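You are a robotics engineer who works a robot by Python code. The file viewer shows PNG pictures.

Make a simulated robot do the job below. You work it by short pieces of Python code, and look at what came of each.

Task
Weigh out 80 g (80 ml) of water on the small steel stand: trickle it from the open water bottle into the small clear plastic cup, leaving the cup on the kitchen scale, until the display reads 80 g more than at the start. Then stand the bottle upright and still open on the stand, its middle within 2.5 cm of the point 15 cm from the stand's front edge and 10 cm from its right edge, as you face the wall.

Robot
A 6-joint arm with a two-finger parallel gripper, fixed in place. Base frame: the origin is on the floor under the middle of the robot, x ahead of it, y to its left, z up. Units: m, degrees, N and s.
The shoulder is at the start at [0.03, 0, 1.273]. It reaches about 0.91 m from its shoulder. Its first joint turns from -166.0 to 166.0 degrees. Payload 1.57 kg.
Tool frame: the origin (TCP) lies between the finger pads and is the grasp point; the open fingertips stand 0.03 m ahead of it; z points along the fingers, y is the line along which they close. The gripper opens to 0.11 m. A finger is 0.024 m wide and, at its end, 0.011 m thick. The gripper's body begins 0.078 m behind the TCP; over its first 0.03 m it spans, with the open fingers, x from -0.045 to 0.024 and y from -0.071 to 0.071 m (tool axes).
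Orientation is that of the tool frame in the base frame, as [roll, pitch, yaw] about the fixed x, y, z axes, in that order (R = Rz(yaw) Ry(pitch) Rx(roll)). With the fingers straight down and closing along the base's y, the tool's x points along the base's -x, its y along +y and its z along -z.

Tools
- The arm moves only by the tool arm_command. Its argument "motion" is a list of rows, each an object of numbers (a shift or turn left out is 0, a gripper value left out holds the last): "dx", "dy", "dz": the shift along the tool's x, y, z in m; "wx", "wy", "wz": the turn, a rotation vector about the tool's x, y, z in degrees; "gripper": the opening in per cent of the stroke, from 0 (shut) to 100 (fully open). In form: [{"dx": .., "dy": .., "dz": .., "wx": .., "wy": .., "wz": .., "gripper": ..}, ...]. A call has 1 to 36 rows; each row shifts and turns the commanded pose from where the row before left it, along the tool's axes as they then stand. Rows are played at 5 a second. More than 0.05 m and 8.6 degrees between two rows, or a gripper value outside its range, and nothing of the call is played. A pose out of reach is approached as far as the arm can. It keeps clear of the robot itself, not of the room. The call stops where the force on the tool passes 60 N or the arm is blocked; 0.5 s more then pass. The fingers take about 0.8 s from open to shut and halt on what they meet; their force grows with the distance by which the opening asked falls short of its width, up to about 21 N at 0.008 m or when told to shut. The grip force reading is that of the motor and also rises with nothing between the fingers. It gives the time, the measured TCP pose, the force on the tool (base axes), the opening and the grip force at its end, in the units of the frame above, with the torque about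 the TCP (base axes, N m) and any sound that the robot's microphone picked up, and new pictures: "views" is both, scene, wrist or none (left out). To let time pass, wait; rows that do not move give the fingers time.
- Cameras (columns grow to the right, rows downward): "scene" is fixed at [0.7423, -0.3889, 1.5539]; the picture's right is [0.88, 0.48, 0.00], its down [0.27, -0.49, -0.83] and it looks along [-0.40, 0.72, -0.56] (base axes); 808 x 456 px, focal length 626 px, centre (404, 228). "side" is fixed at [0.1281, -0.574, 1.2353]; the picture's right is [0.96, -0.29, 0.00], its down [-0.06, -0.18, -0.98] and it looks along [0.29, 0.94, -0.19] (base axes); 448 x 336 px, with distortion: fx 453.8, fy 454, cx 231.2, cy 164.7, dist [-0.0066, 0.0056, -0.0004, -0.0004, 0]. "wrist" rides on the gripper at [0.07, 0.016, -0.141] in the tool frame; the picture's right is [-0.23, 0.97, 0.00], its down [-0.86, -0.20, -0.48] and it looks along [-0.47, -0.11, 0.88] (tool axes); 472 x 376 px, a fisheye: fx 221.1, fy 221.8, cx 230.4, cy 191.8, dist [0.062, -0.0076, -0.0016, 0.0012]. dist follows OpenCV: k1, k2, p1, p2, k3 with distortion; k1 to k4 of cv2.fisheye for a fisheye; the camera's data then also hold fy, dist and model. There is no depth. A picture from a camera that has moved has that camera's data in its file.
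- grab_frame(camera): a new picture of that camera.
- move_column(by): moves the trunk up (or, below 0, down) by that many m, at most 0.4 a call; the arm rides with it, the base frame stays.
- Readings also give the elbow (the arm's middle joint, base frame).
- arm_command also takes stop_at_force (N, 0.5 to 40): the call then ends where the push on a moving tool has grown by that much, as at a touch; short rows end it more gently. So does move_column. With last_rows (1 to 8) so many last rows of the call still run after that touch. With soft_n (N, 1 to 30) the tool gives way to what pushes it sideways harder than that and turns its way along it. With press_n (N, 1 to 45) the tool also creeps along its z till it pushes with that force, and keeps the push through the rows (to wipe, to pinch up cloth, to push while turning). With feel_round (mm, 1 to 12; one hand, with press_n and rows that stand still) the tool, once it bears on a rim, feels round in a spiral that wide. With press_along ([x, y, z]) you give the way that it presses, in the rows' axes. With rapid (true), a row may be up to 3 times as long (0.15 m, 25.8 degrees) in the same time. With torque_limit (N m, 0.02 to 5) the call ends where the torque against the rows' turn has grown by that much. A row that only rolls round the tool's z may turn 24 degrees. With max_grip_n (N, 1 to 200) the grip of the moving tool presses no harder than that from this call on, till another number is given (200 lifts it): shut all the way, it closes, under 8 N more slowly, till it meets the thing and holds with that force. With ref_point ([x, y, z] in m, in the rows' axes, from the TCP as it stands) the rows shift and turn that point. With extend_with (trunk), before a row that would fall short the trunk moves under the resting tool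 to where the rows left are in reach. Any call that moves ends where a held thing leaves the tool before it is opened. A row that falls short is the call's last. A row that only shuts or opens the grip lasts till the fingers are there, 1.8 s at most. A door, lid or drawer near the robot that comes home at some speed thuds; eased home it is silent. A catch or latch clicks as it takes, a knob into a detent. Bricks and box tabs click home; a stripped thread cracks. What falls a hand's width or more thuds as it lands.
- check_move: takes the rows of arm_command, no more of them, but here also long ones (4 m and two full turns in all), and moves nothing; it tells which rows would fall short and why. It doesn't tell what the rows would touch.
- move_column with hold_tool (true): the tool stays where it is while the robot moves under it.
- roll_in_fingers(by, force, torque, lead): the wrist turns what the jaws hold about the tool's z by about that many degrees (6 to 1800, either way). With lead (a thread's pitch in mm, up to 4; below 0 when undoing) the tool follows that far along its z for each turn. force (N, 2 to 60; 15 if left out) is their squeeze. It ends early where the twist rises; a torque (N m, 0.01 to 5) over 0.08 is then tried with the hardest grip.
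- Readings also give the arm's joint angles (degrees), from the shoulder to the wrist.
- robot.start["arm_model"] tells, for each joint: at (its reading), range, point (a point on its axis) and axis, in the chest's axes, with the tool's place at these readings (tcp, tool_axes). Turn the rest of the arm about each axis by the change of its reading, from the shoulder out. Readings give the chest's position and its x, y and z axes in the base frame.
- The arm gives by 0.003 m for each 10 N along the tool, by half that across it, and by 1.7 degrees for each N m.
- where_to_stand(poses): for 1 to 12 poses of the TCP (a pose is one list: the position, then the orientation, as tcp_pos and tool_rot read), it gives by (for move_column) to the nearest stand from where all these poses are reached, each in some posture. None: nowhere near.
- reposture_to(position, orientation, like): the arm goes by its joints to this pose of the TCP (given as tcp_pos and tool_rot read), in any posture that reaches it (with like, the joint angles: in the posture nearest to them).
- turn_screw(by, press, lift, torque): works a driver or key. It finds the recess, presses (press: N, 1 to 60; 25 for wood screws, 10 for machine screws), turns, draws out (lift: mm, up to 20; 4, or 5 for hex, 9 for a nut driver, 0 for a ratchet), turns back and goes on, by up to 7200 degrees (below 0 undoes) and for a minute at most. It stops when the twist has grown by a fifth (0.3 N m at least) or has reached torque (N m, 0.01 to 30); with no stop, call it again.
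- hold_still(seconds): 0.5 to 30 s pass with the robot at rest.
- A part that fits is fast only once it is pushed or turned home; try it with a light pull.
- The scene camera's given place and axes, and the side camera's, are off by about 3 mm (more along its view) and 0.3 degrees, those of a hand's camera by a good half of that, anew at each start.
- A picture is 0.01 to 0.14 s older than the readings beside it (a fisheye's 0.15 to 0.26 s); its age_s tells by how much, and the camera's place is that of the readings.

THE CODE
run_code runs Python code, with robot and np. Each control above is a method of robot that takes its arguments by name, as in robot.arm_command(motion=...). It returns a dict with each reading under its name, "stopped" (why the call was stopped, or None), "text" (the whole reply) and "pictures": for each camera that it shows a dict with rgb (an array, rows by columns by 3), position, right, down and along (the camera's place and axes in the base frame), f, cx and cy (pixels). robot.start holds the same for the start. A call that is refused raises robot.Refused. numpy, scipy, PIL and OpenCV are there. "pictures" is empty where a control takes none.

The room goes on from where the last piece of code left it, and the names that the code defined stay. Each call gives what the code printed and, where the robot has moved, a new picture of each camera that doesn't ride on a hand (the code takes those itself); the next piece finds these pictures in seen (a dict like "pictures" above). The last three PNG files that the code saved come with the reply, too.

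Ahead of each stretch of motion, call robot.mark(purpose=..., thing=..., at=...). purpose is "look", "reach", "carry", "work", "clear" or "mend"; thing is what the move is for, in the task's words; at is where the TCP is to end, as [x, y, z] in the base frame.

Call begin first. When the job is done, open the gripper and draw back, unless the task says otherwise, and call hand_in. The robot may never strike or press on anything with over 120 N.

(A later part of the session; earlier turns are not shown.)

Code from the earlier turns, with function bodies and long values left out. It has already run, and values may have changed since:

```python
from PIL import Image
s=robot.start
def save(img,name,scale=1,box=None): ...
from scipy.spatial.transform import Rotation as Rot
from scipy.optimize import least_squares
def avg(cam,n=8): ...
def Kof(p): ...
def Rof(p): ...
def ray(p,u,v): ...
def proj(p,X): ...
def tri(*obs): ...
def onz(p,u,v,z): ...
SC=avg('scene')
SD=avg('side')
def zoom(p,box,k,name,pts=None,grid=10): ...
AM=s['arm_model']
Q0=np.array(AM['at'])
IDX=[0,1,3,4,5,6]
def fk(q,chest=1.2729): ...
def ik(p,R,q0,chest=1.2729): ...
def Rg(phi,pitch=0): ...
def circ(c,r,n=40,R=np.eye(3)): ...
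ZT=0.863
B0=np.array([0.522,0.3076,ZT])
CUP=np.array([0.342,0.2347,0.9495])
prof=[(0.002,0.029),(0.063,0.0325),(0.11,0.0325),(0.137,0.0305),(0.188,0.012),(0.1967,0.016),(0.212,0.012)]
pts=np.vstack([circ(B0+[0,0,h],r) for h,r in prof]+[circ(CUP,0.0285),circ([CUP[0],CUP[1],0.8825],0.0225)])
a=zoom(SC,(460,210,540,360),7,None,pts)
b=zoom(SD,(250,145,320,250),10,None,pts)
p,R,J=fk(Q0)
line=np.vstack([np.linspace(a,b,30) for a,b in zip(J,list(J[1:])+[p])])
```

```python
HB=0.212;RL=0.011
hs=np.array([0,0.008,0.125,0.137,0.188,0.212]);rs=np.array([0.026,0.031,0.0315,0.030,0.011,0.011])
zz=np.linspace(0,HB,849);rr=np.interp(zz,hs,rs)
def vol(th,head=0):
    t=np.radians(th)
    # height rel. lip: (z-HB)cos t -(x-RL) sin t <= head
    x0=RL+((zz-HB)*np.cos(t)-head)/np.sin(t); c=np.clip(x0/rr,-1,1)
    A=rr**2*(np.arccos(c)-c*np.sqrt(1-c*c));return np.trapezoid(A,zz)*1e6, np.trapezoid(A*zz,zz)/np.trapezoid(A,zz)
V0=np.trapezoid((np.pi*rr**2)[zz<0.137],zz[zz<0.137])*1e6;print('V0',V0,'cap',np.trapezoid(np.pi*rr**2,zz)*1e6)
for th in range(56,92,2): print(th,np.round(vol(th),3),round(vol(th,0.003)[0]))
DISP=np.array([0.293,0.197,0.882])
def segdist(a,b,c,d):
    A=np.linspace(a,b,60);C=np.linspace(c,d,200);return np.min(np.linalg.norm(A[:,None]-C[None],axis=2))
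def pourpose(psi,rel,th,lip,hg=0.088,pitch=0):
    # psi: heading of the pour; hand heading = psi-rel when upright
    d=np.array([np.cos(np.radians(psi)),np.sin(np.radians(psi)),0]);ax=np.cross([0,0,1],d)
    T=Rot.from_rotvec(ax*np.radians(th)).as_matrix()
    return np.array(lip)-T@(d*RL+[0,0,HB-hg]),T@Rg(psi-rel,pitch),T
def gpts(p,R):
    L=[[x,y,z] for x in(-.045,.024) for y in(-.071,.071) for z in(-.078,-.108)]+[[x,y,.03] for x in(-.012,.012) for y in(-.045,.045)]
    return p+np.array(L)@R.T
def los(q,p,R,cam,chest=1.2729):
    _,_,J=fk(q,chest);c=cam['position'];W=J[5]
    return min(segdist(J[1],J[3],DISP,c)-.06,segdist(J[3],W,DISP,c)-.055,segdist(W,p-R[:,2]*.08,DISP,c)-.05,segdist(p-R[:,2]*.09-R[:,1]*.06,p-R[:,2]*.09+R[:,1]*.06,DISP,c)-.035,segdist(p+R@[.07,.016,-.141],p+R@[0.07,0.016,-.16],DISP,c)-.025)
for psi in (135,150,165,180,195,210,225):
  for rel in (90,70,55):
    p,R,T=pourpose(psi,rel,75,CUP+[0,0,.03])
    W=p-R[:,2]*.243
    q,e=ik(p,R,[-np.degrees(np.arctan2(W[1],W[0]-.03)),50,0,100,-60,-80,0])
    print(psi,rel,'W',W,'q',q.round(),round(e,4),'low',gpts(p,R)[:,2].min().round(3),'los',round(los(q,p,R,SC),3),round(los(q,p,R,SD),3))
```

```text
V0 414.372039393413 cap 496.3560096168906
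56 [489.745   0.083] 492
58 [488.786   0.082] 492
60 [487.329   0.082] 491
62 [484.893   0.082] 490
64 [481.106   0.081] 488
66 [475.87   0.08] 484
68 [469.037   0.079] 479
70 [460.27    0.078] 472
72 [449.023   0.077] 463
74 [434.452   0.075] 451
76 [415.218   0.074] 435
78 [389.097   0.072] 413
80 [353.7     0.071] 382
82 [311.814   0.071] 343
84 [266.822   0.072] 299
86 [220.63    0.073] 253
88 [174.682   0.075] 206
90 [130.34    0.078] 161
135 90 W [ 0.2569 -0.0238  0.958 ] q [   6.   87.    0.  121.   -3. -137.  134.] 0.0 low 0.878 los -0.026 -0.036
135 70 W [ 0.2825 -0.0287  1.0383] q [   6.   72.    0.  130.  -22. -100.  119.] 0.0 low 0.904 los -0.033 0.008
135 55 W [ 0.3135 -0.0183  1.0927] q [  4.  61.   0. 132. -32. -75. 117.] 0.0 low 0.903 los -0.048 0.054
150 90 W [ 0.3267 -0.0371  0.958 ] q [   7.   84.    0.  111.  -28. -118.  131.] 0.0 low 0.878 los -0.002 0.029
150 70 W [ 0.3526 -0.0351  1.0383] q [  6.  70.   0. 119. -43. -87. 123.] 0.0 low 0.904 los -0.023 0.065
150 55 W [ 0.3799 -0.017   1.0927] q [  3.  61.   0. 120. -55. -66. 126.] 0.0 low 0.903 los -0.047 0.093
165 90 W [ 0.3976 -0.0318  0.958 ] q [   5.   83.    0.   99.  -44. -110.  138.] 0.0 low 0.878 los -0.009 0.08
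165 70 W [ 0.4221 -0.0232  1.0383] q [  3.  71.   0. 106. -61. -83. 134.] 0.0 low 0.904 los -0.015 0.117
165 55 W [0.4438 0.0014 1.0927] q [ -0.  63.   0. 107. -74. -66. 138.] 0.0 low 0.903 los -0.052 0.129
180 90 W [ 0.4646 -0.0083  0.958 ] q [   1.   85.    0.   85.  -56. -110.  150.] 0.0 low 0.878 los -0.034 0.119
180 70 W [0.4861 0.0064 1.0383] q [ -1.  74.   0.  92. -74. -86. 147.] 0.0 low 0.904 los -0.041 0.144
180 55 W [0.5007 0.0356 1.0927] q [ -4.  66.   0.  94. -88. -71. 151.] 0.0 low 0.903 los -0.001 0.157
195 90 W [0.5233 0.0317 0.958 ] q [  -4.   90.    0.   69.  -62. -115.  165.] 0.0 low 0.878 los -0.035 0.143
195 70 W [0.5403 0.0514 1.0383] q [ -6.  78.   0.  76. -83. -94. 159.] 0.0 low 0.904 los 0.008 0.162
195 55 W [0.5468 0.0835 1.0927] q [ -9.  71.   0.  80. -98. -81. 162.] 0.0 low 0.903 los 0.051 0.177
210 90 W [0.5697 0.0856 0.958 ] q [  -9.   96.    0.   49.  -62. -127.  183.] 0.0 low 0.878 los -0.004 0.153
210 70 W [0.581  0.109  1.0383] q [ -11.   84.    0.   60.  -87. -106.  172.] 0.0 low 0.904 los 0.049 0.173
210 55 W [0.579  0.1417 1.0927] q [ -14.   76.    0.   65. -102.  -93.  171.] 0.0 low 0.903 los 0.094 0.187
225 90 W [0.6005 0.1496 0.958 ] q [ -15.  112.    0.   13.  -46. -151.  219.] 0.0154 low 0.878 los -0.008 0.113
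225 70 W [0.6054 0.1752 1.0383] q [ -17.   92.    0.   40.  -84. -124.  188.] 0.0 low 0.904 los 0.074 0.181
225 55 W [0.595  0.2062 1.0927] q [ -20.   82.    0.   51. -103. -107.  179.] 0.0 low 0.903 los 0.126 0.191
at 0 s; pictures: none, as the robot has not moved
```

```python
from scipy.spatial.transform import Slerp
from math import comb
def Rrpy(r): return Rot.from_euler('xyz',r,degrees=True).as_matrix()
def bez(C,t):
    C=np.array(C,float);n=len(C)-1;return sum(comb(n,i)*t**i*(1-t)**(n-i)*C[i] for i in range(n+1))
def ease(t,a=0.25):
    # trapezoid speed
    v=1/(1-a)
    return v*t*t/(2*a) if t<a else (1-v*(1-t)**2/(2*a) if t>1-a else v*(t-a/2))
def rows_of(start,poses,grip=None):
    p,R=start;out=[]
    for pn,Rn in poses:
        d=R.T@(pn-p);w=Rot.from_matrix(R.T@Rn).as_rotvec(degrees=True)
        row=dict(zip(('dx','dy','dz','wx','wy','wz'),map(float,np.r_[d,w])))
        if grip is not None: row['gripper']=grip
        out.append(row);p,R=pn,Rn
    return out
def maxstep(rows): return max(np.linalg.norm([r['dx'],r['dy'],r['dz']]) for r in rows),max(np.linalg.norm([r['wx'],r['wy'],r['wz']]) for r in rows)
def j5axis(q):
    R=np.eye(3)
    for i in range(5):
        a=np.array(AM['axis'][i])
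        if np.linalg.norm(a)>0:R=R@Rot.from_rotvec(a*np.radians(q[i]-Q0[i])).as_matrix()
    return R@np.array(AM['axis'][5])
W0=s['pictures']['wrist']
print('sealer handle',tri((SC,308,79),(W0,232,46)))
print('tray corner',tri((SC,420,194),(W0,248,196)),tri((SC,420,194),(SD,177,182)))
HG=0.085;PIT=8;PHI=90
RG=Rg(PHI,PIT);G=B0+[0,0,HG];PRE=G-RG[:,2]*0.10
p0=np.array(s['tcp_pos']);R0=Rrpy(s['tool_rot'])
sl=Slerp([0,1],Rot.from_matrix([R0,RG]))
VIA=G-RG[:,2]*0.13+[0,0,0.04]
N=26
path=[(bez([p0,[0.30,0.27,1.21],[0.50,0.11,1.10],VIA],ease(t)),sl(ease(t)).as_matrix()) for t in np.linspace(0,1,N+1)[1:]]
def gdense(p,R):
    L=[[x,y,z] for x in(-.045,.024) for y in(-.071,0,.071) for z in(-.078,-.108)]+[[x,y,z] for x in(-.012,.012) for y in(-.068,-.055,.055,.068) for z in(.03,0,-.04)]+[[.09,.016,-.141]]
    return p+np.array(L)@R.T
def cyl(X,c,r,top): return np.min(np.hypot(np.maximum(np.linalg.norm(X[:,:2]-c[:2],axis=1)-r,0),np.maximum(X[:,2]-top,0)))
q=Q0.copy()
for p,R in path:
    q,e=ik(p,R,q);X=gdense(p,R)
    print(p,q.round(),round(e,4),'bottle',round(cyl(X,B0,.033,1.076),3),'cup',round(cyl(X,CUP,.03,.95),3),'low',X[:,2].min().round(3))
q,e=ik(G,RG,q);print('grasp',q.round(),e,j5axis(q));QG=q
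for psi,rel in ((195,55),(200,55),(200,62),(205,55),(205,60),(210,60),(210,65),(200,45)):
  for th in (70,82):
    p,R,T=pourpose(psi,rel,th,CUP+[0,0,.025],HG,PIT)
    q,e=ik(p,R,QG);print(psi,rel,th,q.round(),round(e,4),'low',gpts(p,R)[:,2].min().round(3),'los',round(los(q,p,R,SC),3),round(los(q,p,R,SD),3),j5axis(q))
rows=rows_of((p0,R0),path);print(maxstep(rows))
print(robot.check_move(motion=rows)['text'])
```

```text
sealer handle (array([0.0834, 0.4652, 1.1464]), [0.0029706844060417, 0.0029706844060415605])
tray corner (array([0.3156, 0.446 , 0.9861]), [0.0007281780560275307, 0.0007281780560273417]) (array([0.3133, 0.4496, 0.9876]), [0.0032714788909647095, 0.0032714788909646597])
[0.184  0.4386 1.1962] [-70.  24.   0.  97. -19.  69.  52.] 0.0 bottle 0.313 cup 0.275 low 1.166
[0.1882 0.4325 1.1966] [-69.  23.   0.  98. -17.  68.  51.] 0.0 bottle 0.309 cup 0.27 low 1.165
[0.1954 0.4225 1.197 ] [-67.  22.   0. 101. -14.  66.  50.] 0.0 bottle 0.302 cup 0.264 low 1.164
[0.2058 0.4085 1.1972] [-64.  20.   0. 104. -11.  64.  47.] 0.0 bottle 0.294 cup 0.254 low 1.162
[0.2195 0.3906 1.1967] [-59.  18.   0. 107.  -6.  62.  44.] 0.0 bottle 0.282 cup 0.242 low 1.159
[0.2369 0.3692 1.1949] [-54.  16.   0. 110.  -0.  60.  38.] 0.0 bottle 0.268 cup 0.228 low 1.154
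[0.2576 0.3449 1.1913] [-47.  15.   0. 113.   6.  59.  31.] 0.0 bottle 0.247 cup 0.212 low 1.147
[0.2793 0.321  1.1862] [-39.  16.   0. 115.  12.  60.  23.] 0.0 bottle 0.217 cup 0.198 low 1.14
[0.3013 0.298  1.1796] [-32.  17.   0. 116.  17.  61.  15.] 0.0 bottle 0.188 cup 0.185 low 1.131
[0.3234 0.2763 1.1718] [-25.  20.   0. 116.  21.  64.   8.] 0.0 bottle 0.159 cup 0.173 low 1.122
[0.3454 0.2559 1.1627] [-19.  23.   0. 115.  24.  67.   2.] 0.0 bottle 0.131 cup 0.163 low 1.113
[0.367  0.2371 1.1526] [-14.  28.   0. 113.  26.  71.  -2.] 0.0 bottle 0.105 cup 0.153 low 1.102
[0.3881 0.2199 1.1415] [ -9.  32.   0. 110.  27.  75.  -6.] 0.0 bottle 0.083 cup 0.143 low 1.092
[0.4084 0.2047 1.1296] [ -5.  37.   0. 107.  28.  79.  -8.] 0.0 bottle 0.065 cup 0.134 low 1.081
[0.4278 0.1915 1.1169] [ -1.  42.   0. 103.  29.  83. -10.] 0.0 bottle 0.054 cup 0.126 low 1.07
[0.446  0.1806 1.1036] [  1.  47.   0.  99.  30.  87. -11.] 0.0 bottle 0.05 cup 0.12 low 1.059
[0.4628 0.172  1.0898] [  4.  52.   0.  96.  31.  90. -12.] 0.0 bottle 0.053 cup 0.115 low 1.048
[0.478  0.1661 1.0756] [  5.  57.   0.  92.  33.  93. -12.] 0.0 bottle 0.057 cup 0.111 low 1.037
[0.4914 0.163  1.0611] [  7.  61.   0.  89.  35.  96. -11.] 0.0 bottle 0.066 cup 0.108 low 1.027
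[0.5026 0.1627 1.0467] [  7.  66.   0.  86.  38.  98. -11.] 0.0 bottle 0.073 cup 0.104 low 1.017
[0.5105 0.165  1.0342] [  8.  69.   0.  84.  40. 100. -11.] 0.0 bottle 0.078 cup 0.101 low 1.003
[0.5158 0.1685 1.024 ] [  8.  72.   0.  83.  43. 101. -10.] 0.0 bottle 0.079 cup 0.099 low 0.992
[0.519  0.1724 1.0161] [  8.  74.   0.  82.  45. 102. -10.] 0.0 bottle 0.08 cup 0.097 low 0.983
[0.5208 0.1758 1.0105] [  7.  75.   0.  82.  47. 103. -10.] 0.0 bottle 0.08 cup 0.095 low 0.977
[0.5217 0.1781 1.0072] [  7.  76.   0.  82.  48. 103. -10.] 0.0 bottle 0.079 cup 0.095 low 0.974
[0.522  0.1789 1.0061] [  7.  76.   0.  82.  48. 103. -10.] 0.0 bottle 0.079 cup 0.094 low 0.972
grasp [-8. 86.  0. 73. 65. 95. -7.] 8.045978220210796e-16 [ 0.8598  0.4809 -0.1722]
195 55 70 [ -9.  70.   0.  84.  44.  73. -63.] 0.0 low 0.886 los 0.039 0.163 [ 0.6508  0.7336 -0.196 ]
195 55 82 [ -9.  64.   0.  94.  55.  68. -78.] 0.0 low 0.913 los 0.033 0.174 [ 0.7541  0.6261 -0.1987]
200 55 70 [-11.  72.   0.  80.  39.  77. -62.] 0.0 low 0.886 los 0.055 0.168 [ 0.5791  0.7941 -0.1847]
200 55 82 [-10.  66.   0.  90.  49.  71. -77.] 0.0 low 0.913 los 0.05 0.179 [ 0.6897  0.7015 -0.1799]
200 62 70 [ -9.  75.   0.  79.  42.  82. -68.] 0.0 low 0.886 los 0.034 0.161 [ 0.6296  0.7521 -0.1952]
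200 62 82 [ -8.  69.   0.  87.  50.  79. -82.] 0.0 low 0.913 los 0.031 0.172 [ 0.713   0.6729 -0.1975]
205 55 70 [-12.  73.   0.  76.  34.  80. -62.] 0.0 low 0.886 los 0.069 0.172 [ 0.505   0.8444 -0.1794]
205 55 82 [-12.  67.   0.  86.  44.  74. -76.] 0.0 low 0.913 los 0.066 0.182 [ 0.6203  0.7664 -0.1674]
205 60 70 [-11.  76.   0.  75.  36.  84. -66.] 0.0 low 0.886 los 0.054 0.167 [ 0.5443  0.8191 -0.1818]
205 60 82 [-10.  70.   0.  84.  44.  79. -79.] 0.0 low 0.913 los 0.052 0.178 [ 0.6407  0.7474 -0.1761]
210 60 70 [-13.  77.   0.  70.  31.  88. -65.] 0.0 low 0.886 los 0.068 0.17 [ 0.4693  0.8649 -0.1783]
210 60 82 [-12.  71.   0.  80.  40.  83. -79.] 0.0 low 0.913 los 0.067 0.181 [ 0.5695  0.8051 -0.1662]
210 65 70 [-12.  80.   0.  69.  33.  92. -69.] 0.0 low 0.886 los 0.053 0.164 [ 0.5028  0.8457 -0.1795]
210 65 82 [-11.  74.   0.  77.  40.  88. -82.] 0.0 low 0.913 los 0.054 0.177 [ 0.5851  0.7924 -0.1729]
200 45 70 [-14.  68.   0.  81.  34.  70. -54.] 0.0 low 0.887 los 0.087 0.176 [ 0.4769  0.8597 -0.1834]
200 45 82 [-13.  61.   0.  92.  47.  61. -68.] 0.0 low 0.914 los 0.08 0.185 [ 0.6274  0.762  -0.161 ]
(np.float64(0.03270294330514135), np.float64(5.919946990922601))
every row is in reach
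at 0 s; pictures: scene, side
```

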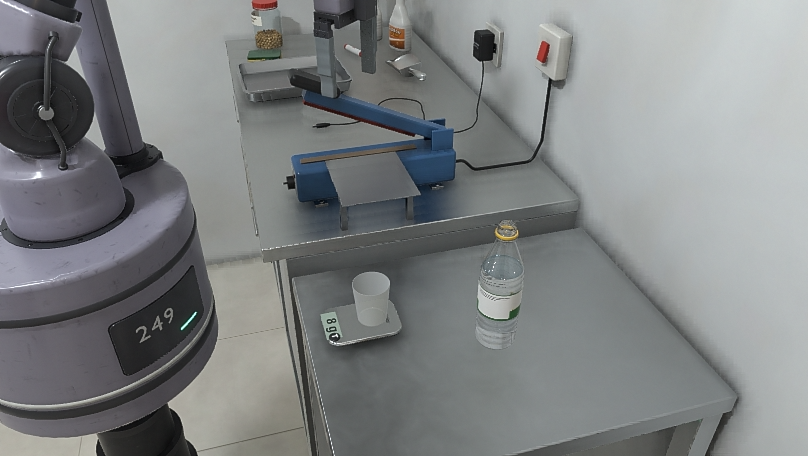

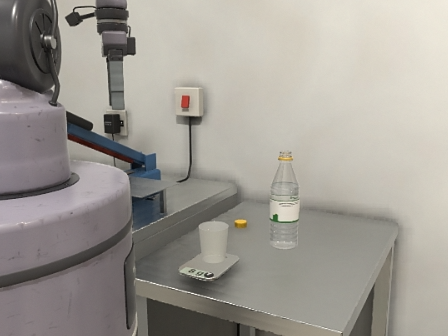

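```python
VIA=G-RG[:,2]*0.105+[0,0,0.01]
N=24
path=[(bez([p0,[0.30,0.27,1.21],[0.51,0.085,1.09],VIA],ease(t)),sl(ease(t)).as_matrix()) for t in np.linspace(0,1,N+1)[1:]]
print(min(cyl(gdense(*x),B0,.033,1.076) for x in path),min(cyl(gdense(*x),CUP,.03,.95) for x in path))
CMD=(p0,R0);LOG=[]
def go(path,grip=None,**k):
    global CMD,last
    rows=rows_of(CMD,path,grip)
    last=robot.arm_command(motion=rows,**k)
    CMD=path[-1] if not last['stopped'] else (np.array(last['tcp_pos']),Rrpy(last['tool_rot']))
    LOG.append(last);return last
assert min(cyl(gdense(*x),B0,.033,1.076) for x in path)>0.04
robot.mark(purpose='reach',thing='open water bottle',at=G.tolist())
r=go(path,100);print(r['text']);print(VIA)
W1=avg('wrist',4);SC1=avg('scene',4);SD1=avg('side',4)
zoom(W1,(0,0,472,376),2.5,'a.png',pts,grid=50)
```

```text
0.04857726984383022 0.08217230540149494
clock: 5.2
tcp_pos: [0.5217, 0.2044, 0.9732]
tool_rot: [-179.8, -82.2, 89.9]
ft_force: [-0.2, -0.9, -0.1]
wrist_torque: [-0.05, 0.01, -0.02]
gripper_width: 0.1097
finger_force: 0.0
joint angles: [4.2, 81.3, 0.0, 77.5, 51.8, 101.5, -10.2]
elbow: [0.3746, -0.0236, 1.2897]
joints allow a turn about the tool's z of: [180.0, -160.0]
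trunk travel left (down, up): [-0.266, 0.324]
chest position: [0.0001, -0.0, 1.2729]
chest axes: [[1.0, 0.0, -0.0001], [0.0, 1.0, 0.0], [0.0001, 0.0, 1.0]]
[0.522  0.2036 0.9726]
at 5 s; pictures: scene, side, a.png
```

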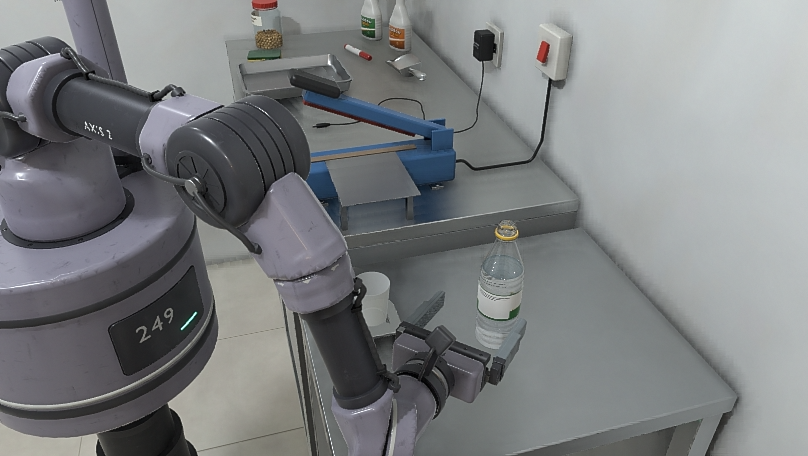

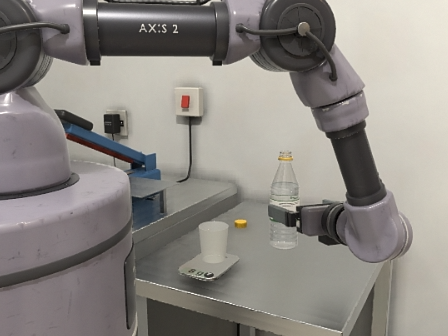

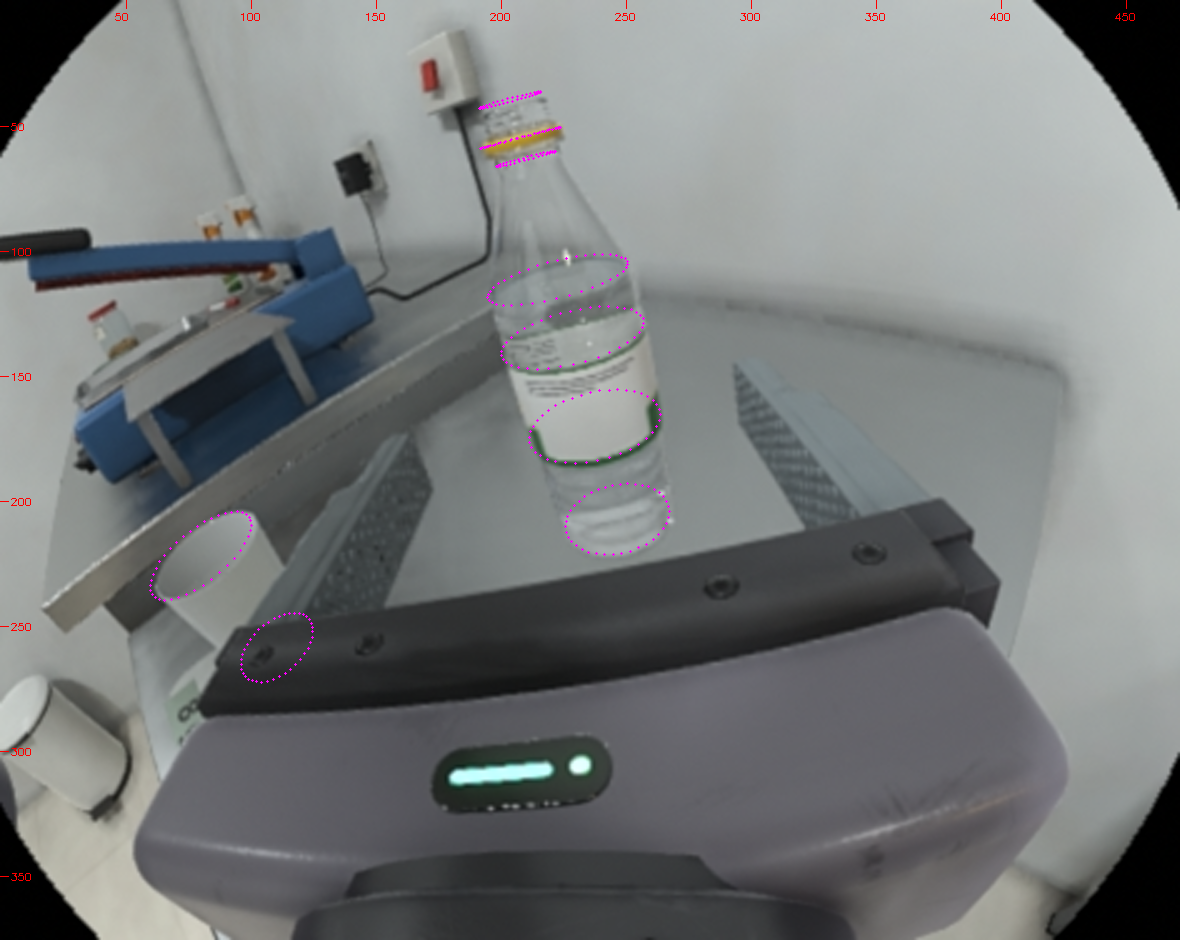

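```python
W1=avg('wrist',8)
a=zoom(W1,(180,25,240,85),10,None);b=zoom(W1,(50,190,110,250),10,None)
Image.fromarray(np.hstack([a,b])).save('a.png')
zoom(W1,(180,85,290,230),7,'b.png',pts)
print(proj(W1,[B0+[0,0,.1967],B0+[0,0,.212],CUP]))
```

```text
[[207.5811  54.5013]
 [203.5522  39.4763]
 [ 79.352  220.8209]]
at 5 s; pictures: a.png, b.png
```

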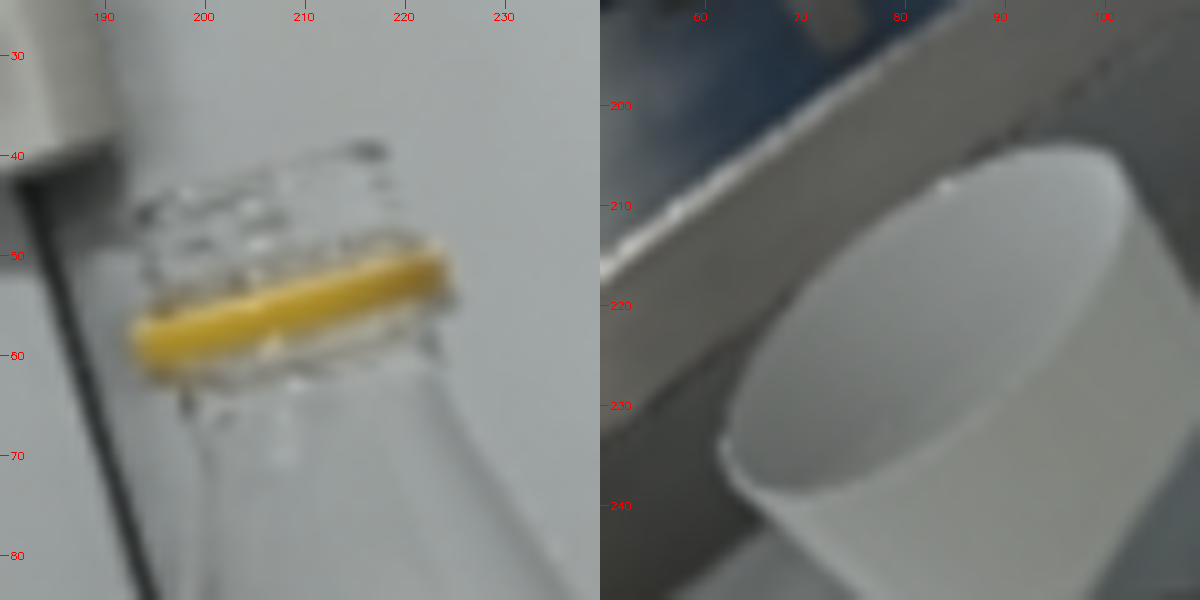

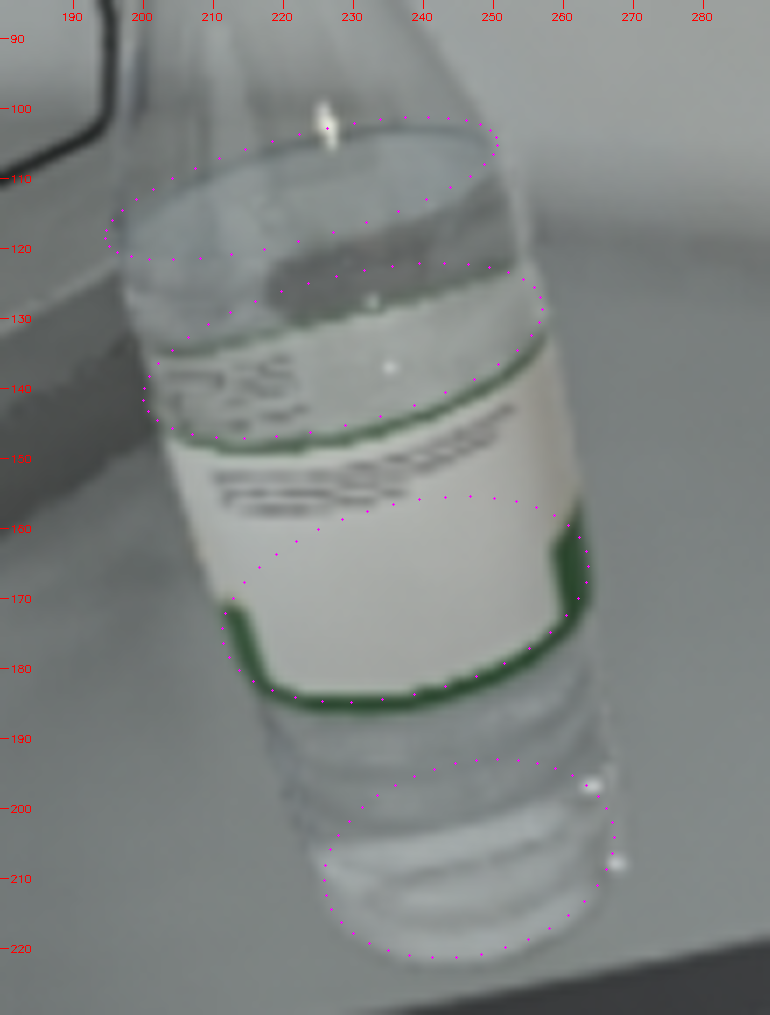

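```python
print(tri((SC,506.2,232.2),(SD,285,158),(W1,208.5,55.5)),tri((SC,370.6,283.1),(SD,213.4,225.8),(W1,81.2,221.1)))
ZT=0.862;B0=np.array([0.5228,0.308,ZT]);HB=0.211;HG=0.084;G=B0+[0,0,HG]
N=9
path=[(bez([VIA,G-RG[:,2]*0.05,G],ease(t,.35)),RG) for t in np.linspace(0,1,N+1)[1:]]
robot.mark(purpose='reach',thing='open water bottle',at=G.tolist())
r=go(path,100);print(r['text'])
F0=np.array(r['ft_force'])
if not r['stopped']:
    r=robot.arm_command(motion=[{'gripper':0}],max_grip_n=15);print(r['text'])
W2=avg('wrist',4)
zoom(W2,(0,0,472,376),2.5,'a.png',grid=50)
```

```text
(array([0.5222, 0.3083, 1.0591]), [0.0011606537248384946, 0.0017506072815199108, 0.0006796507566316376]) (array([0.3424, 0.2357, 0.9485]), [0.0007906942016402711, 0.00135764935626769, 0.0009181394374155941])
clock: 7.4
tcp_pos: [0.5231, 0.3099, 0.9455]
tool_rot: [179.9, -82.1, 90.0]
ft_force: [1.1, 0.9, -0.1]
wrist_torque: [-0.02, 0.02, 0.01]
gripper_width: 0.1097
finger_force: 0.1
joint angles: [-8.0, 86.2, 0.0, 71.9, 65.7, 95.5, -6.8]
elbow: [0.3722, 0.049, 1.2614]
joints allow a turn about the tool's z of: [170.0, -160.0]
trunk travel left (down, up): [-0.266, 0.324]
chest position: [-0.0, 0.0001, 1.2729]
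chest axes: [[1.0, 0.0, 0.0], [0.0, 1.0, 0.0], [0.0, 0.0, 1.0]]
clock: 10.0
tcp_pos: [0.5233, 0.3099, 0.9455]
tool_rot: [179.7, -82.3, 90.2]
ft_force: [0.7, 0.8, -0.2]
mean force: [0.23, -0.08, 0.19]
wrist_torque: [-0.02, -0.01, -0.07]
gripper_width: 0.062
finger_force: 11.9
joint angles: [-8.0, 86.2, 0.0, 71.8, 65.7, 95.5, -6.8]
elbow: [0.3722, 0.049, 1.2614]
joints allow a turn about the tool's z of: [170.0, -160.0]
trunk travel left (down, up): [-0.266, 0.324]
chest position: [-0.0, 0.0001, 1.2729]
chest axes: [[1.0, 0.0, 0.0], [0.0, 1.0, 0.0], [0.0, 0.0, 1.0]]
at 10 s; pictures: scene, side, a.png
```

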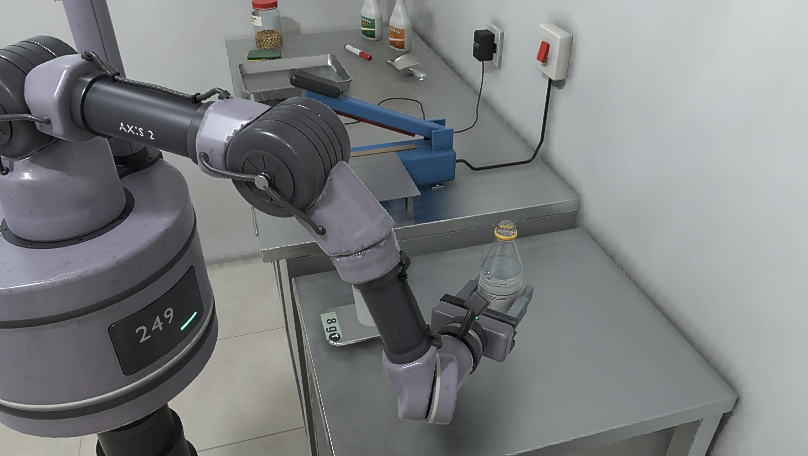

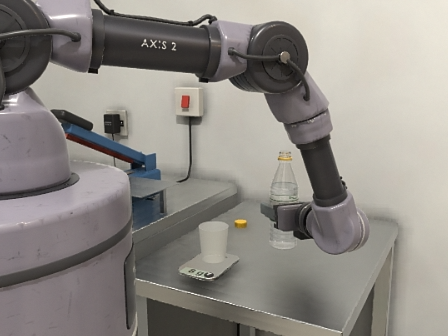

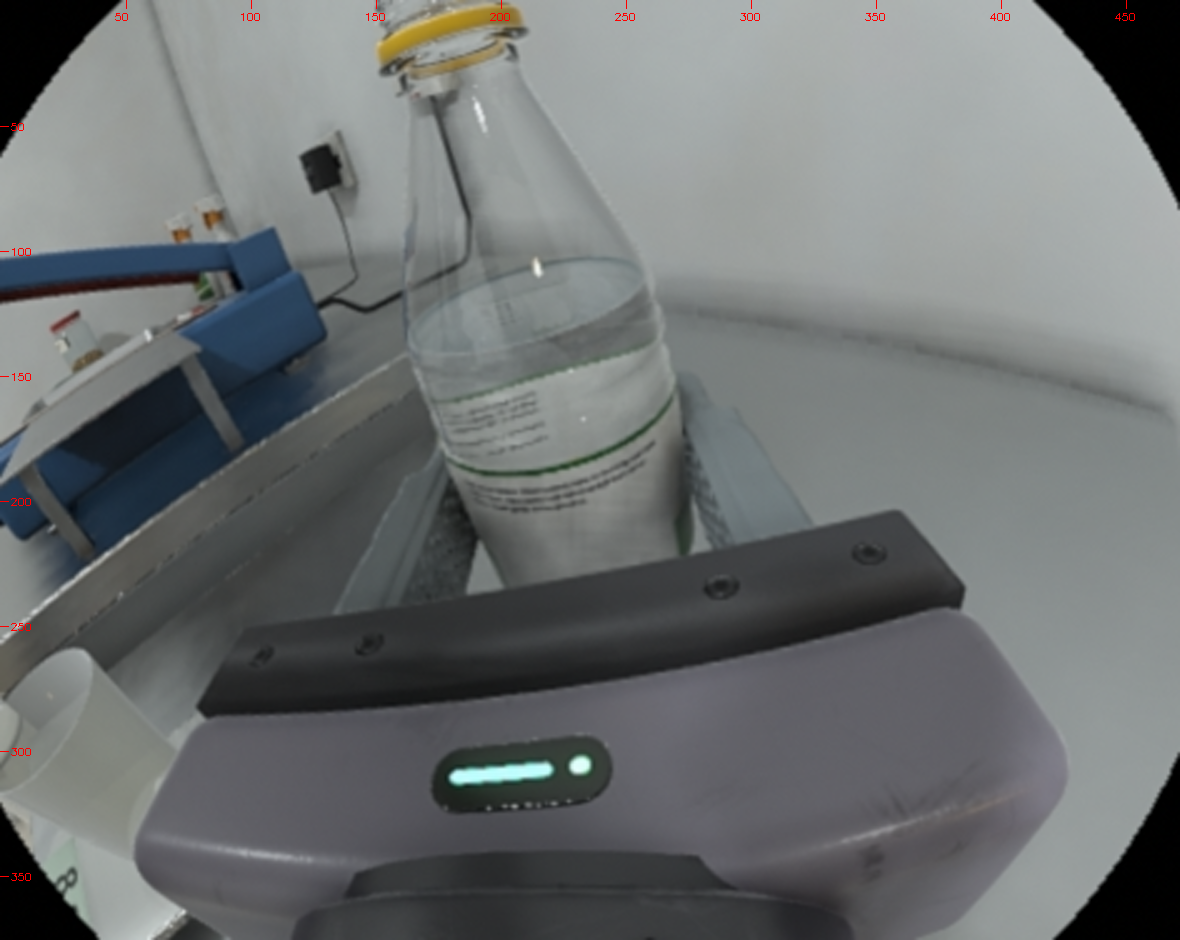

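```python
SC2=avg('scene',6);SD2=avg('side',6)
def yellow(p,c,w=16):
    u,v=map(int,np.round(c));im=p['rgb'][v-w:v+w+1,u-w:u+w+1].astype(float)
    y=np.clip((im[...,0]+im[...,1])/2-im[...,2]-30,0,None);Y,X=np.mgrid[v-w:v+w+1,u-w:u+w+1]
    return np.array([(y*X).sum(),(y*Y).sum()])/y.sum()
print(yellow(SC,(506,232)),yellow(SC2,(506,232)),yellow(SD,(285,158)),yellow(SD2,(285,158)))
CUP=np.array([0.3424,0.2353,0.949])
PSI=205;REL=58;D=np.array([np.cos(np.radians(PSI)),np.sin(np.radians(PSI)),0]);AX=np.cross([0,0,1],D)
# bottle in tool frame
BT=RG.T@(B0-G);UT=RG.T@np.array([0,0,1.])
prof=[(0.0,0.027),(0.008,.032),(0.063,0.0325),(0.11,0.0325),(0.125,.0325),(0.137,0.031),(.15,.026),(.16,.0225),(.17,.019),(.18,.015),(0.188,0.012),(0.193,.0165),(0.197,0.016),(0.211,0.013)]
BP=np.vstack([circ([0,0,h-HG],r) for h,r in prof])@RG
def bpts(p,R): return p+BP@R.T
pe,Re,_=pourpose(PSI,REL,62,CUP-D*0.012+[0,0,.075],HG,PIT)
sl=Slerp([0,1],Rot.from_matrix([RG,Re]))
N=30;path=[]
for t in np.linspace(0,1,N+1)[1:]:
    path.append((bez([G,G+[0,0,.045],pe+[0.03,0.01,0.02],pe],ease(t,.2)),sl(min(1,ease(max(0,(t-.13)/.87),.3))).as_matrix()))
q=np.array(last['joint angles'])
for p,R in path[::2]+path[-1:]:
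    q,e=ik(p,R,q);X=bpts(p,R)
    print(p,'tilt',np.degrees(np.arccos(min(1,(R@UT)[2]))).round(1),q.round(),round(e,4),'b low',X[:,2].min().round(3),'g low',gpts(p,R)[:,2].min().round(3),'cup',round(cyl(X,CUP,.03,.95),3),round(cyl(gdense(p,R),CUP,.03,.95),3))
rows=rows_of(CMD,path);print(maxstep(rows));print(robot.check_move(motion=rows)['text'])
```

```text
[505.1746 235.0166] [504.5529 235.0373] [285.0551 158.2726] [284.7361 158.1741]
[0.5228 0.308  0.9465] tilt 0.0 [-8. 86.  0. 72. 65. 95. -7.] 0.0 b low 0.862 g low 0.913 cup 0.132 0.08
[0.5227 0.308  0.9501] tilt 0.0 [-8. 85.  0. 73. 65. 95. -7.] 0.0 b low 0.866 g low 0.916 cup 0.132 0.08
[0.5221 0.3078 0.9568] tilt 0.3 [-8. 84.  0. 74. 65. 96. -7.] 0.0 b low 0.873 g low 0.923 cup 0.131 0.08
[0.5202 0.3074 0.9651] tilt 2.2 [-8. 83.  0. 74. 64. 96. -8.] 0.0 b low 0.88 g low 0.929 cup 0.13 0.081
[0.5171 0.3066 0.9722] tilt 5.9 [ -8.  82.   0.  74.  61.  97. -11.] 0.0 b low 0.886 g low 0.932 cup 0.128 0.085
[0.5131 0.3055 0.9777] tilt 11.3 [ -8.  82.   0.  72.  56.  98. -15.] 0.0 b low 0.89 g low 0.933 cup 0.127 0.085
[0.5081 0.3042 0.9818] tilt 18.2 [ -8.  82.   0.  69.  51.  99. -19.] 0.0 b low 0.894 g low 0.933 cup 0.12 0.084
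[0.5024 0.3027 0.9844] tilt 25.2 [ -8.  81.   0.  67.  46. 100. -24.] 0.0 b low 0.897 g low 0.933 cup 0.113 0.079
[0.4961 0.301  0.9857] tilt 32.1 [ -8.  80.   0.  66.  41. 100. -29.] 0.0 b low 0.9 g low 0.934 cup 0.103 0.074
[0.4893 0.2991 0.9857] tilt 38.9 [ -9.  79.   0.  65.  37. 100. -35.] 0.0 b low 0.903 g low 0.935 cup 0.093 0.07
[0.4821 0.297  0.9845] tilt 45.6 [-10.  78.   0.  65.  34.  98. -40.] 0.0 b low 0.906 g low 0.936 cup 0.081 0.066
[0.4747 0.2948 0.9821] tilt 52.1 [-11.  76.   0.  66.  31.  96. -45.] 0.0 b low 0.909 g low 0.931 cup 0.068 0.063
[0.4674 0.2925 0.9788] tilt 57.0 [-11.  75.   0.  68.  29.  94. -50.] 0.0 b low 0.91 g low 0.926 cup 0.056 0.06
[0.4624 0.2909 0.9759] tilt 60.2 [-12.  74.   0.  70.  28.  92. -52.] 0.0 b low 0.91 g low 0.922 cup 0.048 0.059
[0.4599 0.29   0.9743] tilt 61.8 [-12.  73.   0.  70.  28.  90. -54.] 0.0 b low 0.91 g low 0.92 cup 0.044 0.058
[0.4596 0.2899 0.9741] tilt 62.0 [-12.  73.   0.  71.  28.  90. -54.] 0.0 b low 0.91 g low 0.92 cup 0.043 0.058
(np.float64(0.0043032077574523125), np.float64(4.501755440370723))
every row is in reach
at 10 s; pictures: scene, side
```

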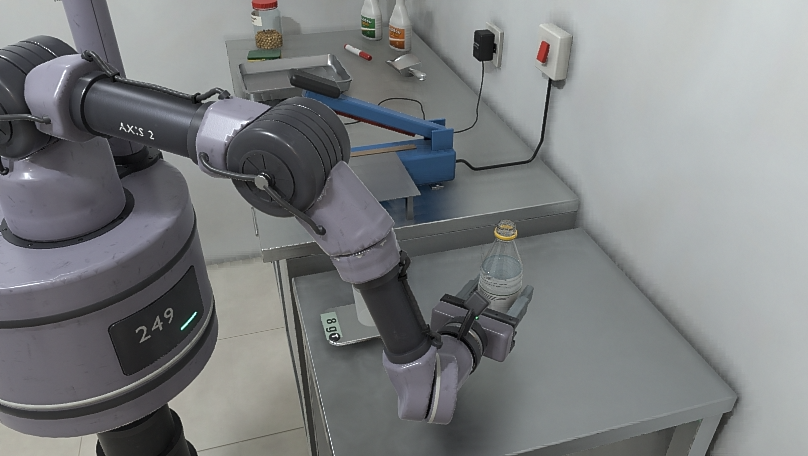

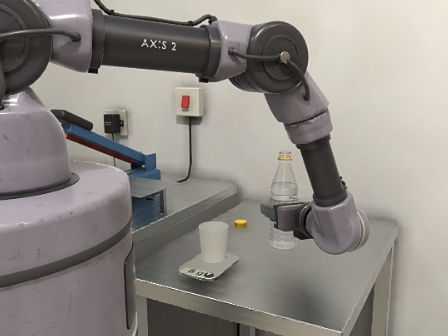

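```python
pe,Re,_=pourpose(PSI,REL,50,CUP-D*0.012+[0,0,.112],HG,PIT)
sl=Slerp([0,1],Rot.from_matrix([RG,Re]))
N=25;path=[]
for t in np.linspace(0,1,N+1)[1:]:
    path.append((bez([G,G+[0,0,.045],pe+[0.035,0.012,0.008],pe],ease(t,.2)),sl(min(1,ease(max(0,(t-.14)/.86),.3))).as_matrix()))
cl=min(min(cyl(bpts(*x),CUP,.03,.95),cyl(gdense(*x),CUP,.03,.95)) for x in path);print(cl,pe,maxstep(rows_of(CMD,path)))
assert cl>0.02
robot.mark(purpose='carry',thing='open water bottle',at=pe.tolist())
r=go(path);print(r['text'])
W3=avg('wrist',4);SC3=avg('scene',6);SD3=avg('side',6)
pm=(np.array(r['tcp_pos']),Rrpy(r['tool_rot']))
zoom(W3,(0,0,472,376),2.5,'a.png',grid=50)
zoom(SC3,(300,180,540,380),5,'b.png',bpts(*pm)[-80:])
zoom(SD3,(170,130,330,290),6,'c.png',bpts(*pm)[-80:])
```

```text
0.03340197526769556 [0.4479 0.2845 0.9878] (np.float64(0.005622337820221903), np.float64(4.944165410247301))
clock: 15.4
tcp_pos: [0.4484, 0.2861, 0.9893]
tool_rot: [127.0, -35.5, -163.5]
ft_force: [0.2, 0.8, -5.0]
wrist_torque: [0.0, 0.04, 0.01]
gripper_width: 0.0623
finger_force: 12.7
joint angles: [-12.6, 74.1, 0.0, 66.8, 20.6, 99.4, -44.5]
elbow: [0.3625, 0.0713, 1.3318]
joints allow a turn about the tool's z of: [210.0, -120.0]
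trunk travel left (down, up): [-0.266, 0.324]
chest position: [0.0004, 0.0003, 1.2729]
chest axes: [[1.0, 0.0, -0.0004], [0.0, 1.0, -0.0002], [0.0004, 0.0002, 1.0]]
at 15 s; pictures: scene, side, a.png, b.png, c.png
```

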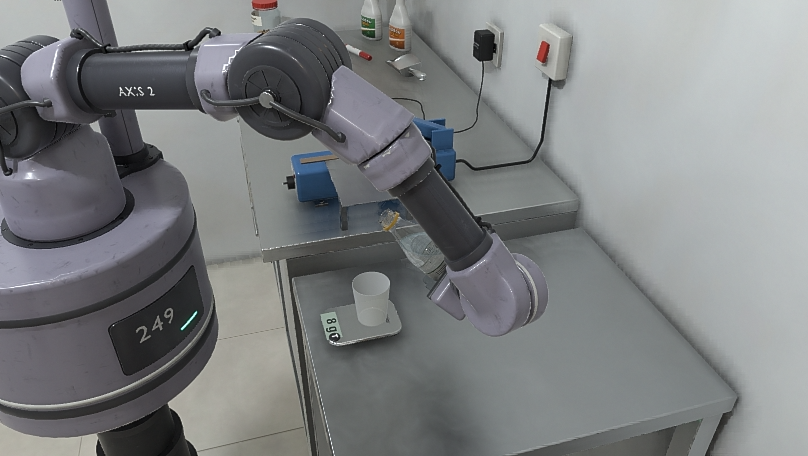

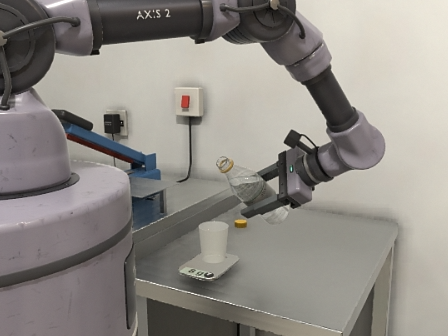

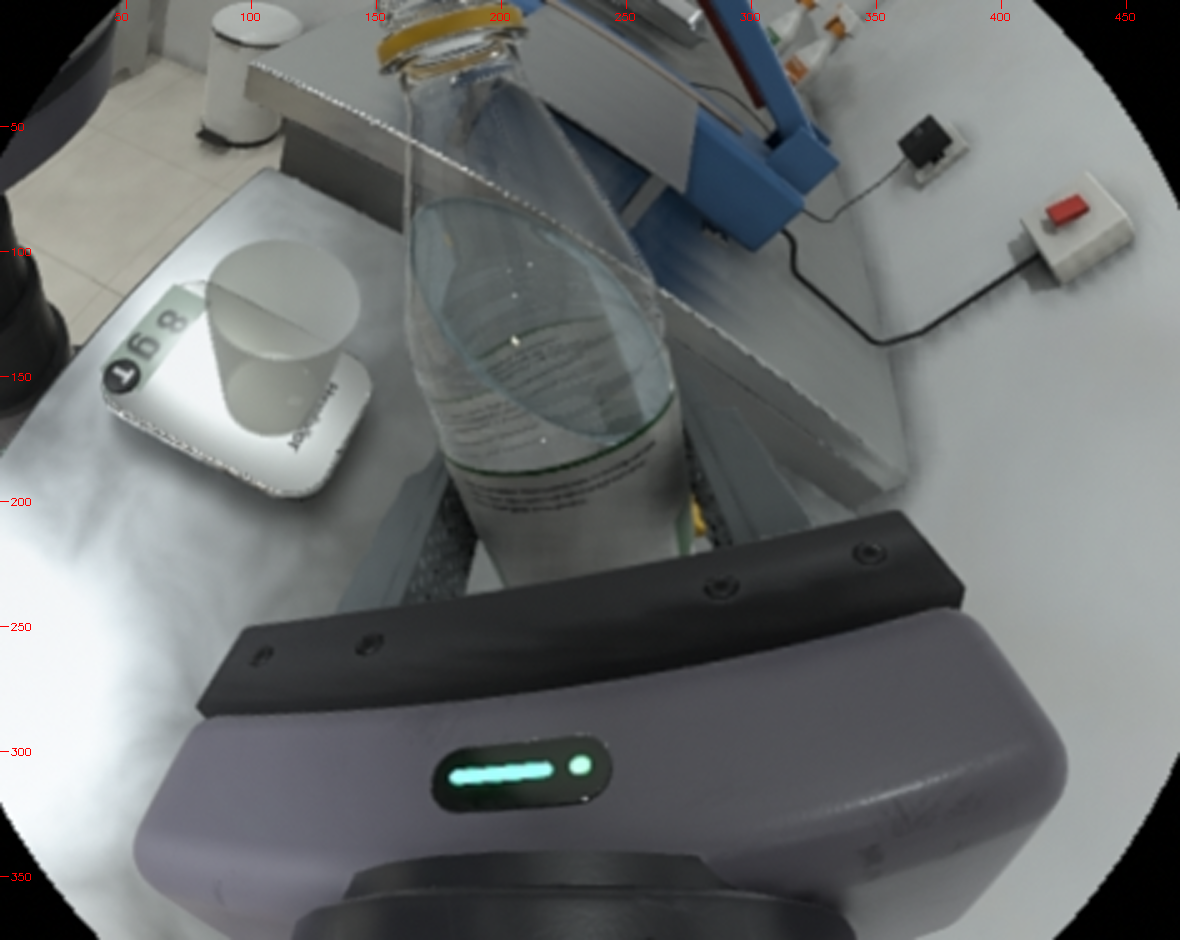

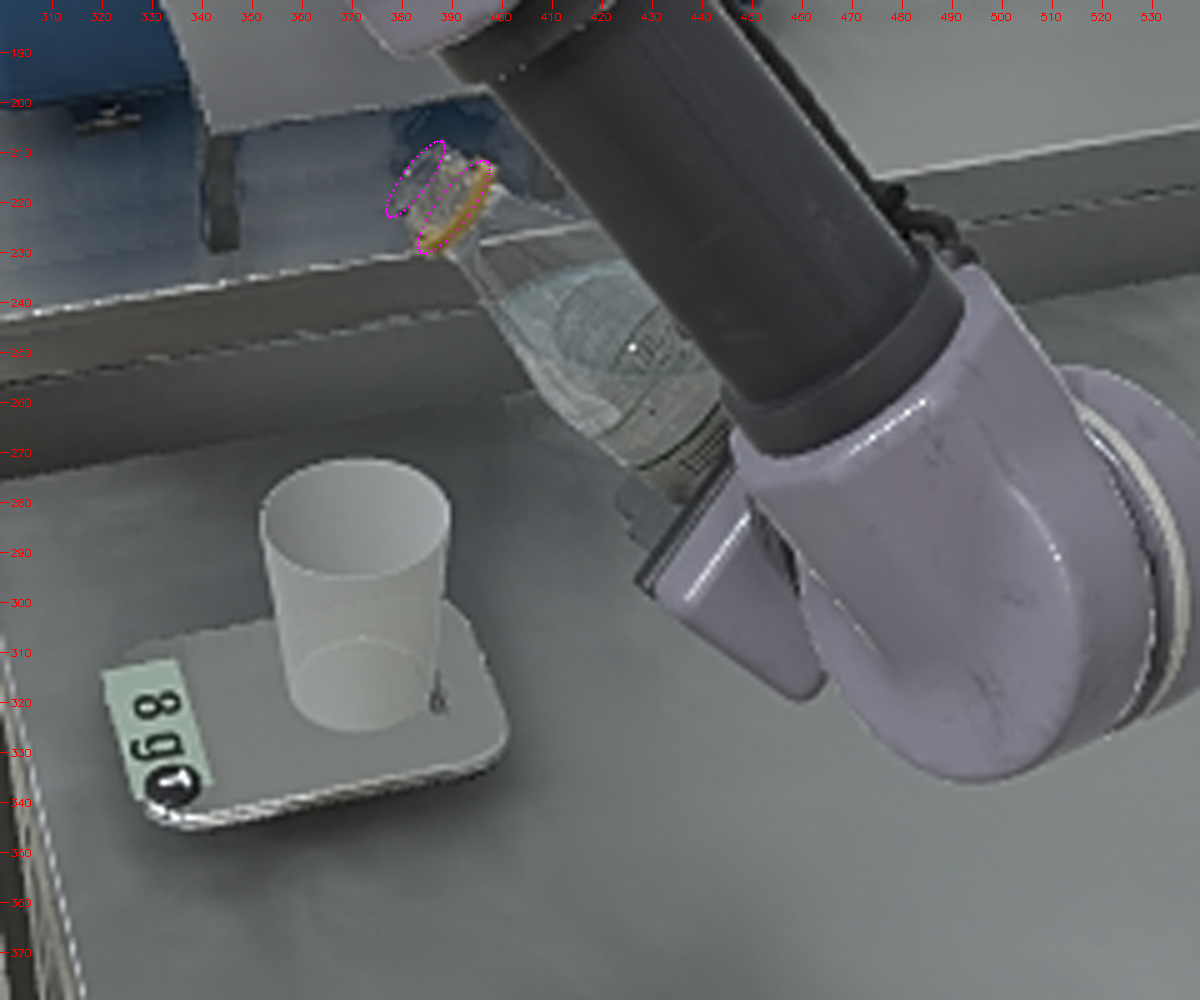

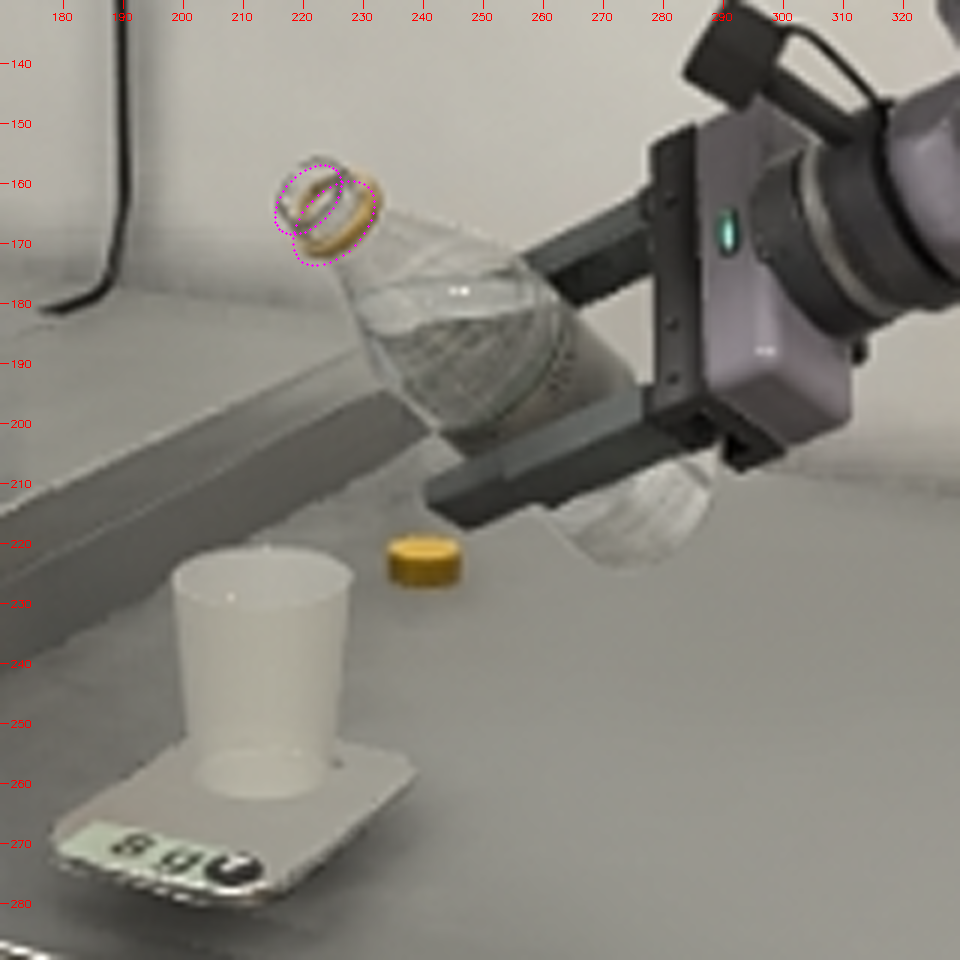

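```python
def lipat(th):
    h=np.interp(th,[50,60,70,74,77,80,85],[.112,.068,.034,.026,.022,.019,.017])
    b=np.interp(th,[50,70],[.012,.004])
    return CUP-D*b+[0,0,h]+OFF
OFF=np.zeros(3)
def pp(th): return pourpose(PSI,REL,th,lipat(th),HG,PIT)[:2]
for th in (55,60,65,70,74,77,80,83):
    x=pp(th);X=bpts(*x);rim=circ(CUP,.0285,120)
    print(th,'rim gap',np.linalg.norm(X[:,None]-rim[None],axis=2).min().round(4),'b low',X[:,2].min().round(3),'g low',gpts(*x)[:,2].min().round(3))
path=[pp(50+20*ease(t,.35)) for t in np.linspace(0,1,16)[1:]]
robot.mark(purpose='work',thing='water from the bottle into the cup',at=pp(80)[0].tolist())
r=go(path);print(r['text']);TH=70
W3=avg('wrist',4);SC3=avg('scene',6);SD3=avg('side',6)
pm=(np.array(r['tcp_pos']),Rrpy(r['tool_rot']))
print(CMD[0],np.degrees(np.arccos((pm[1]@UT)[2])))
ex=np.vstack([bpts(*pm)[-80:],circ(CUP,.0285)])
zoom(W3,(0,0,472,376),2.5,'a.png',ex,grid=50)
zoom(SC3,(310,220,450,360),8,'b.png',ex)
zoom(SD3,(170,170,310,290),8,'c.png',ex)
```

```text
55 rim gap 0.0438 b low 0.905 g low 0.923
60 rim gap 0.035 b low 0.897 g low 0.909
65 rim gap 0.0269 b low 0.895 g low 0.901
70 rim gap 0.0169 b low 0.894 g low 0.895
74 rim gap 0.0143 b low 0.899 g low 0.895
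77 rim gap 0.0122 b low 0.905 g low 0.898
80 rim gap 0.0111 b low 0.912 g low 0.902
83 rim gap 0.0116 b low 0.921 g low 0.908
clock: 18.5
tcp_pos: [0.4594, 0.2895, 0.9502]
tool_rot: [124.2, -15.9, -162.0]
ft_force: [-0.9, 1.0, -4.1]
wrist_torque: [0.0, 0.04, -0.06]
gripper_width: 0.0623
finger_force: 12.2
joint angles: [-11.9, 74.0, 0.0, 74.5, 34.7, 83.6, -62.9]
elbow: [0.364, 0.0704, 1.3311]
joints allow a turn about the tool's z of: [230.0, -110.0]
trunk travel left (down, up): [-0.266, 0.324]
chest position: [0.0005, 0.0003, 1.2728]
chest axes: [[1.0, 0.0, -0.0004], [0.0, 1.0, -0.0002], [0.0004, 0.0002, 1.0]]
[0.4576 0.289  0.9499] 69.72495678280356
at 19 s; pictures: scene, side, a.png, b.png, c.png
```

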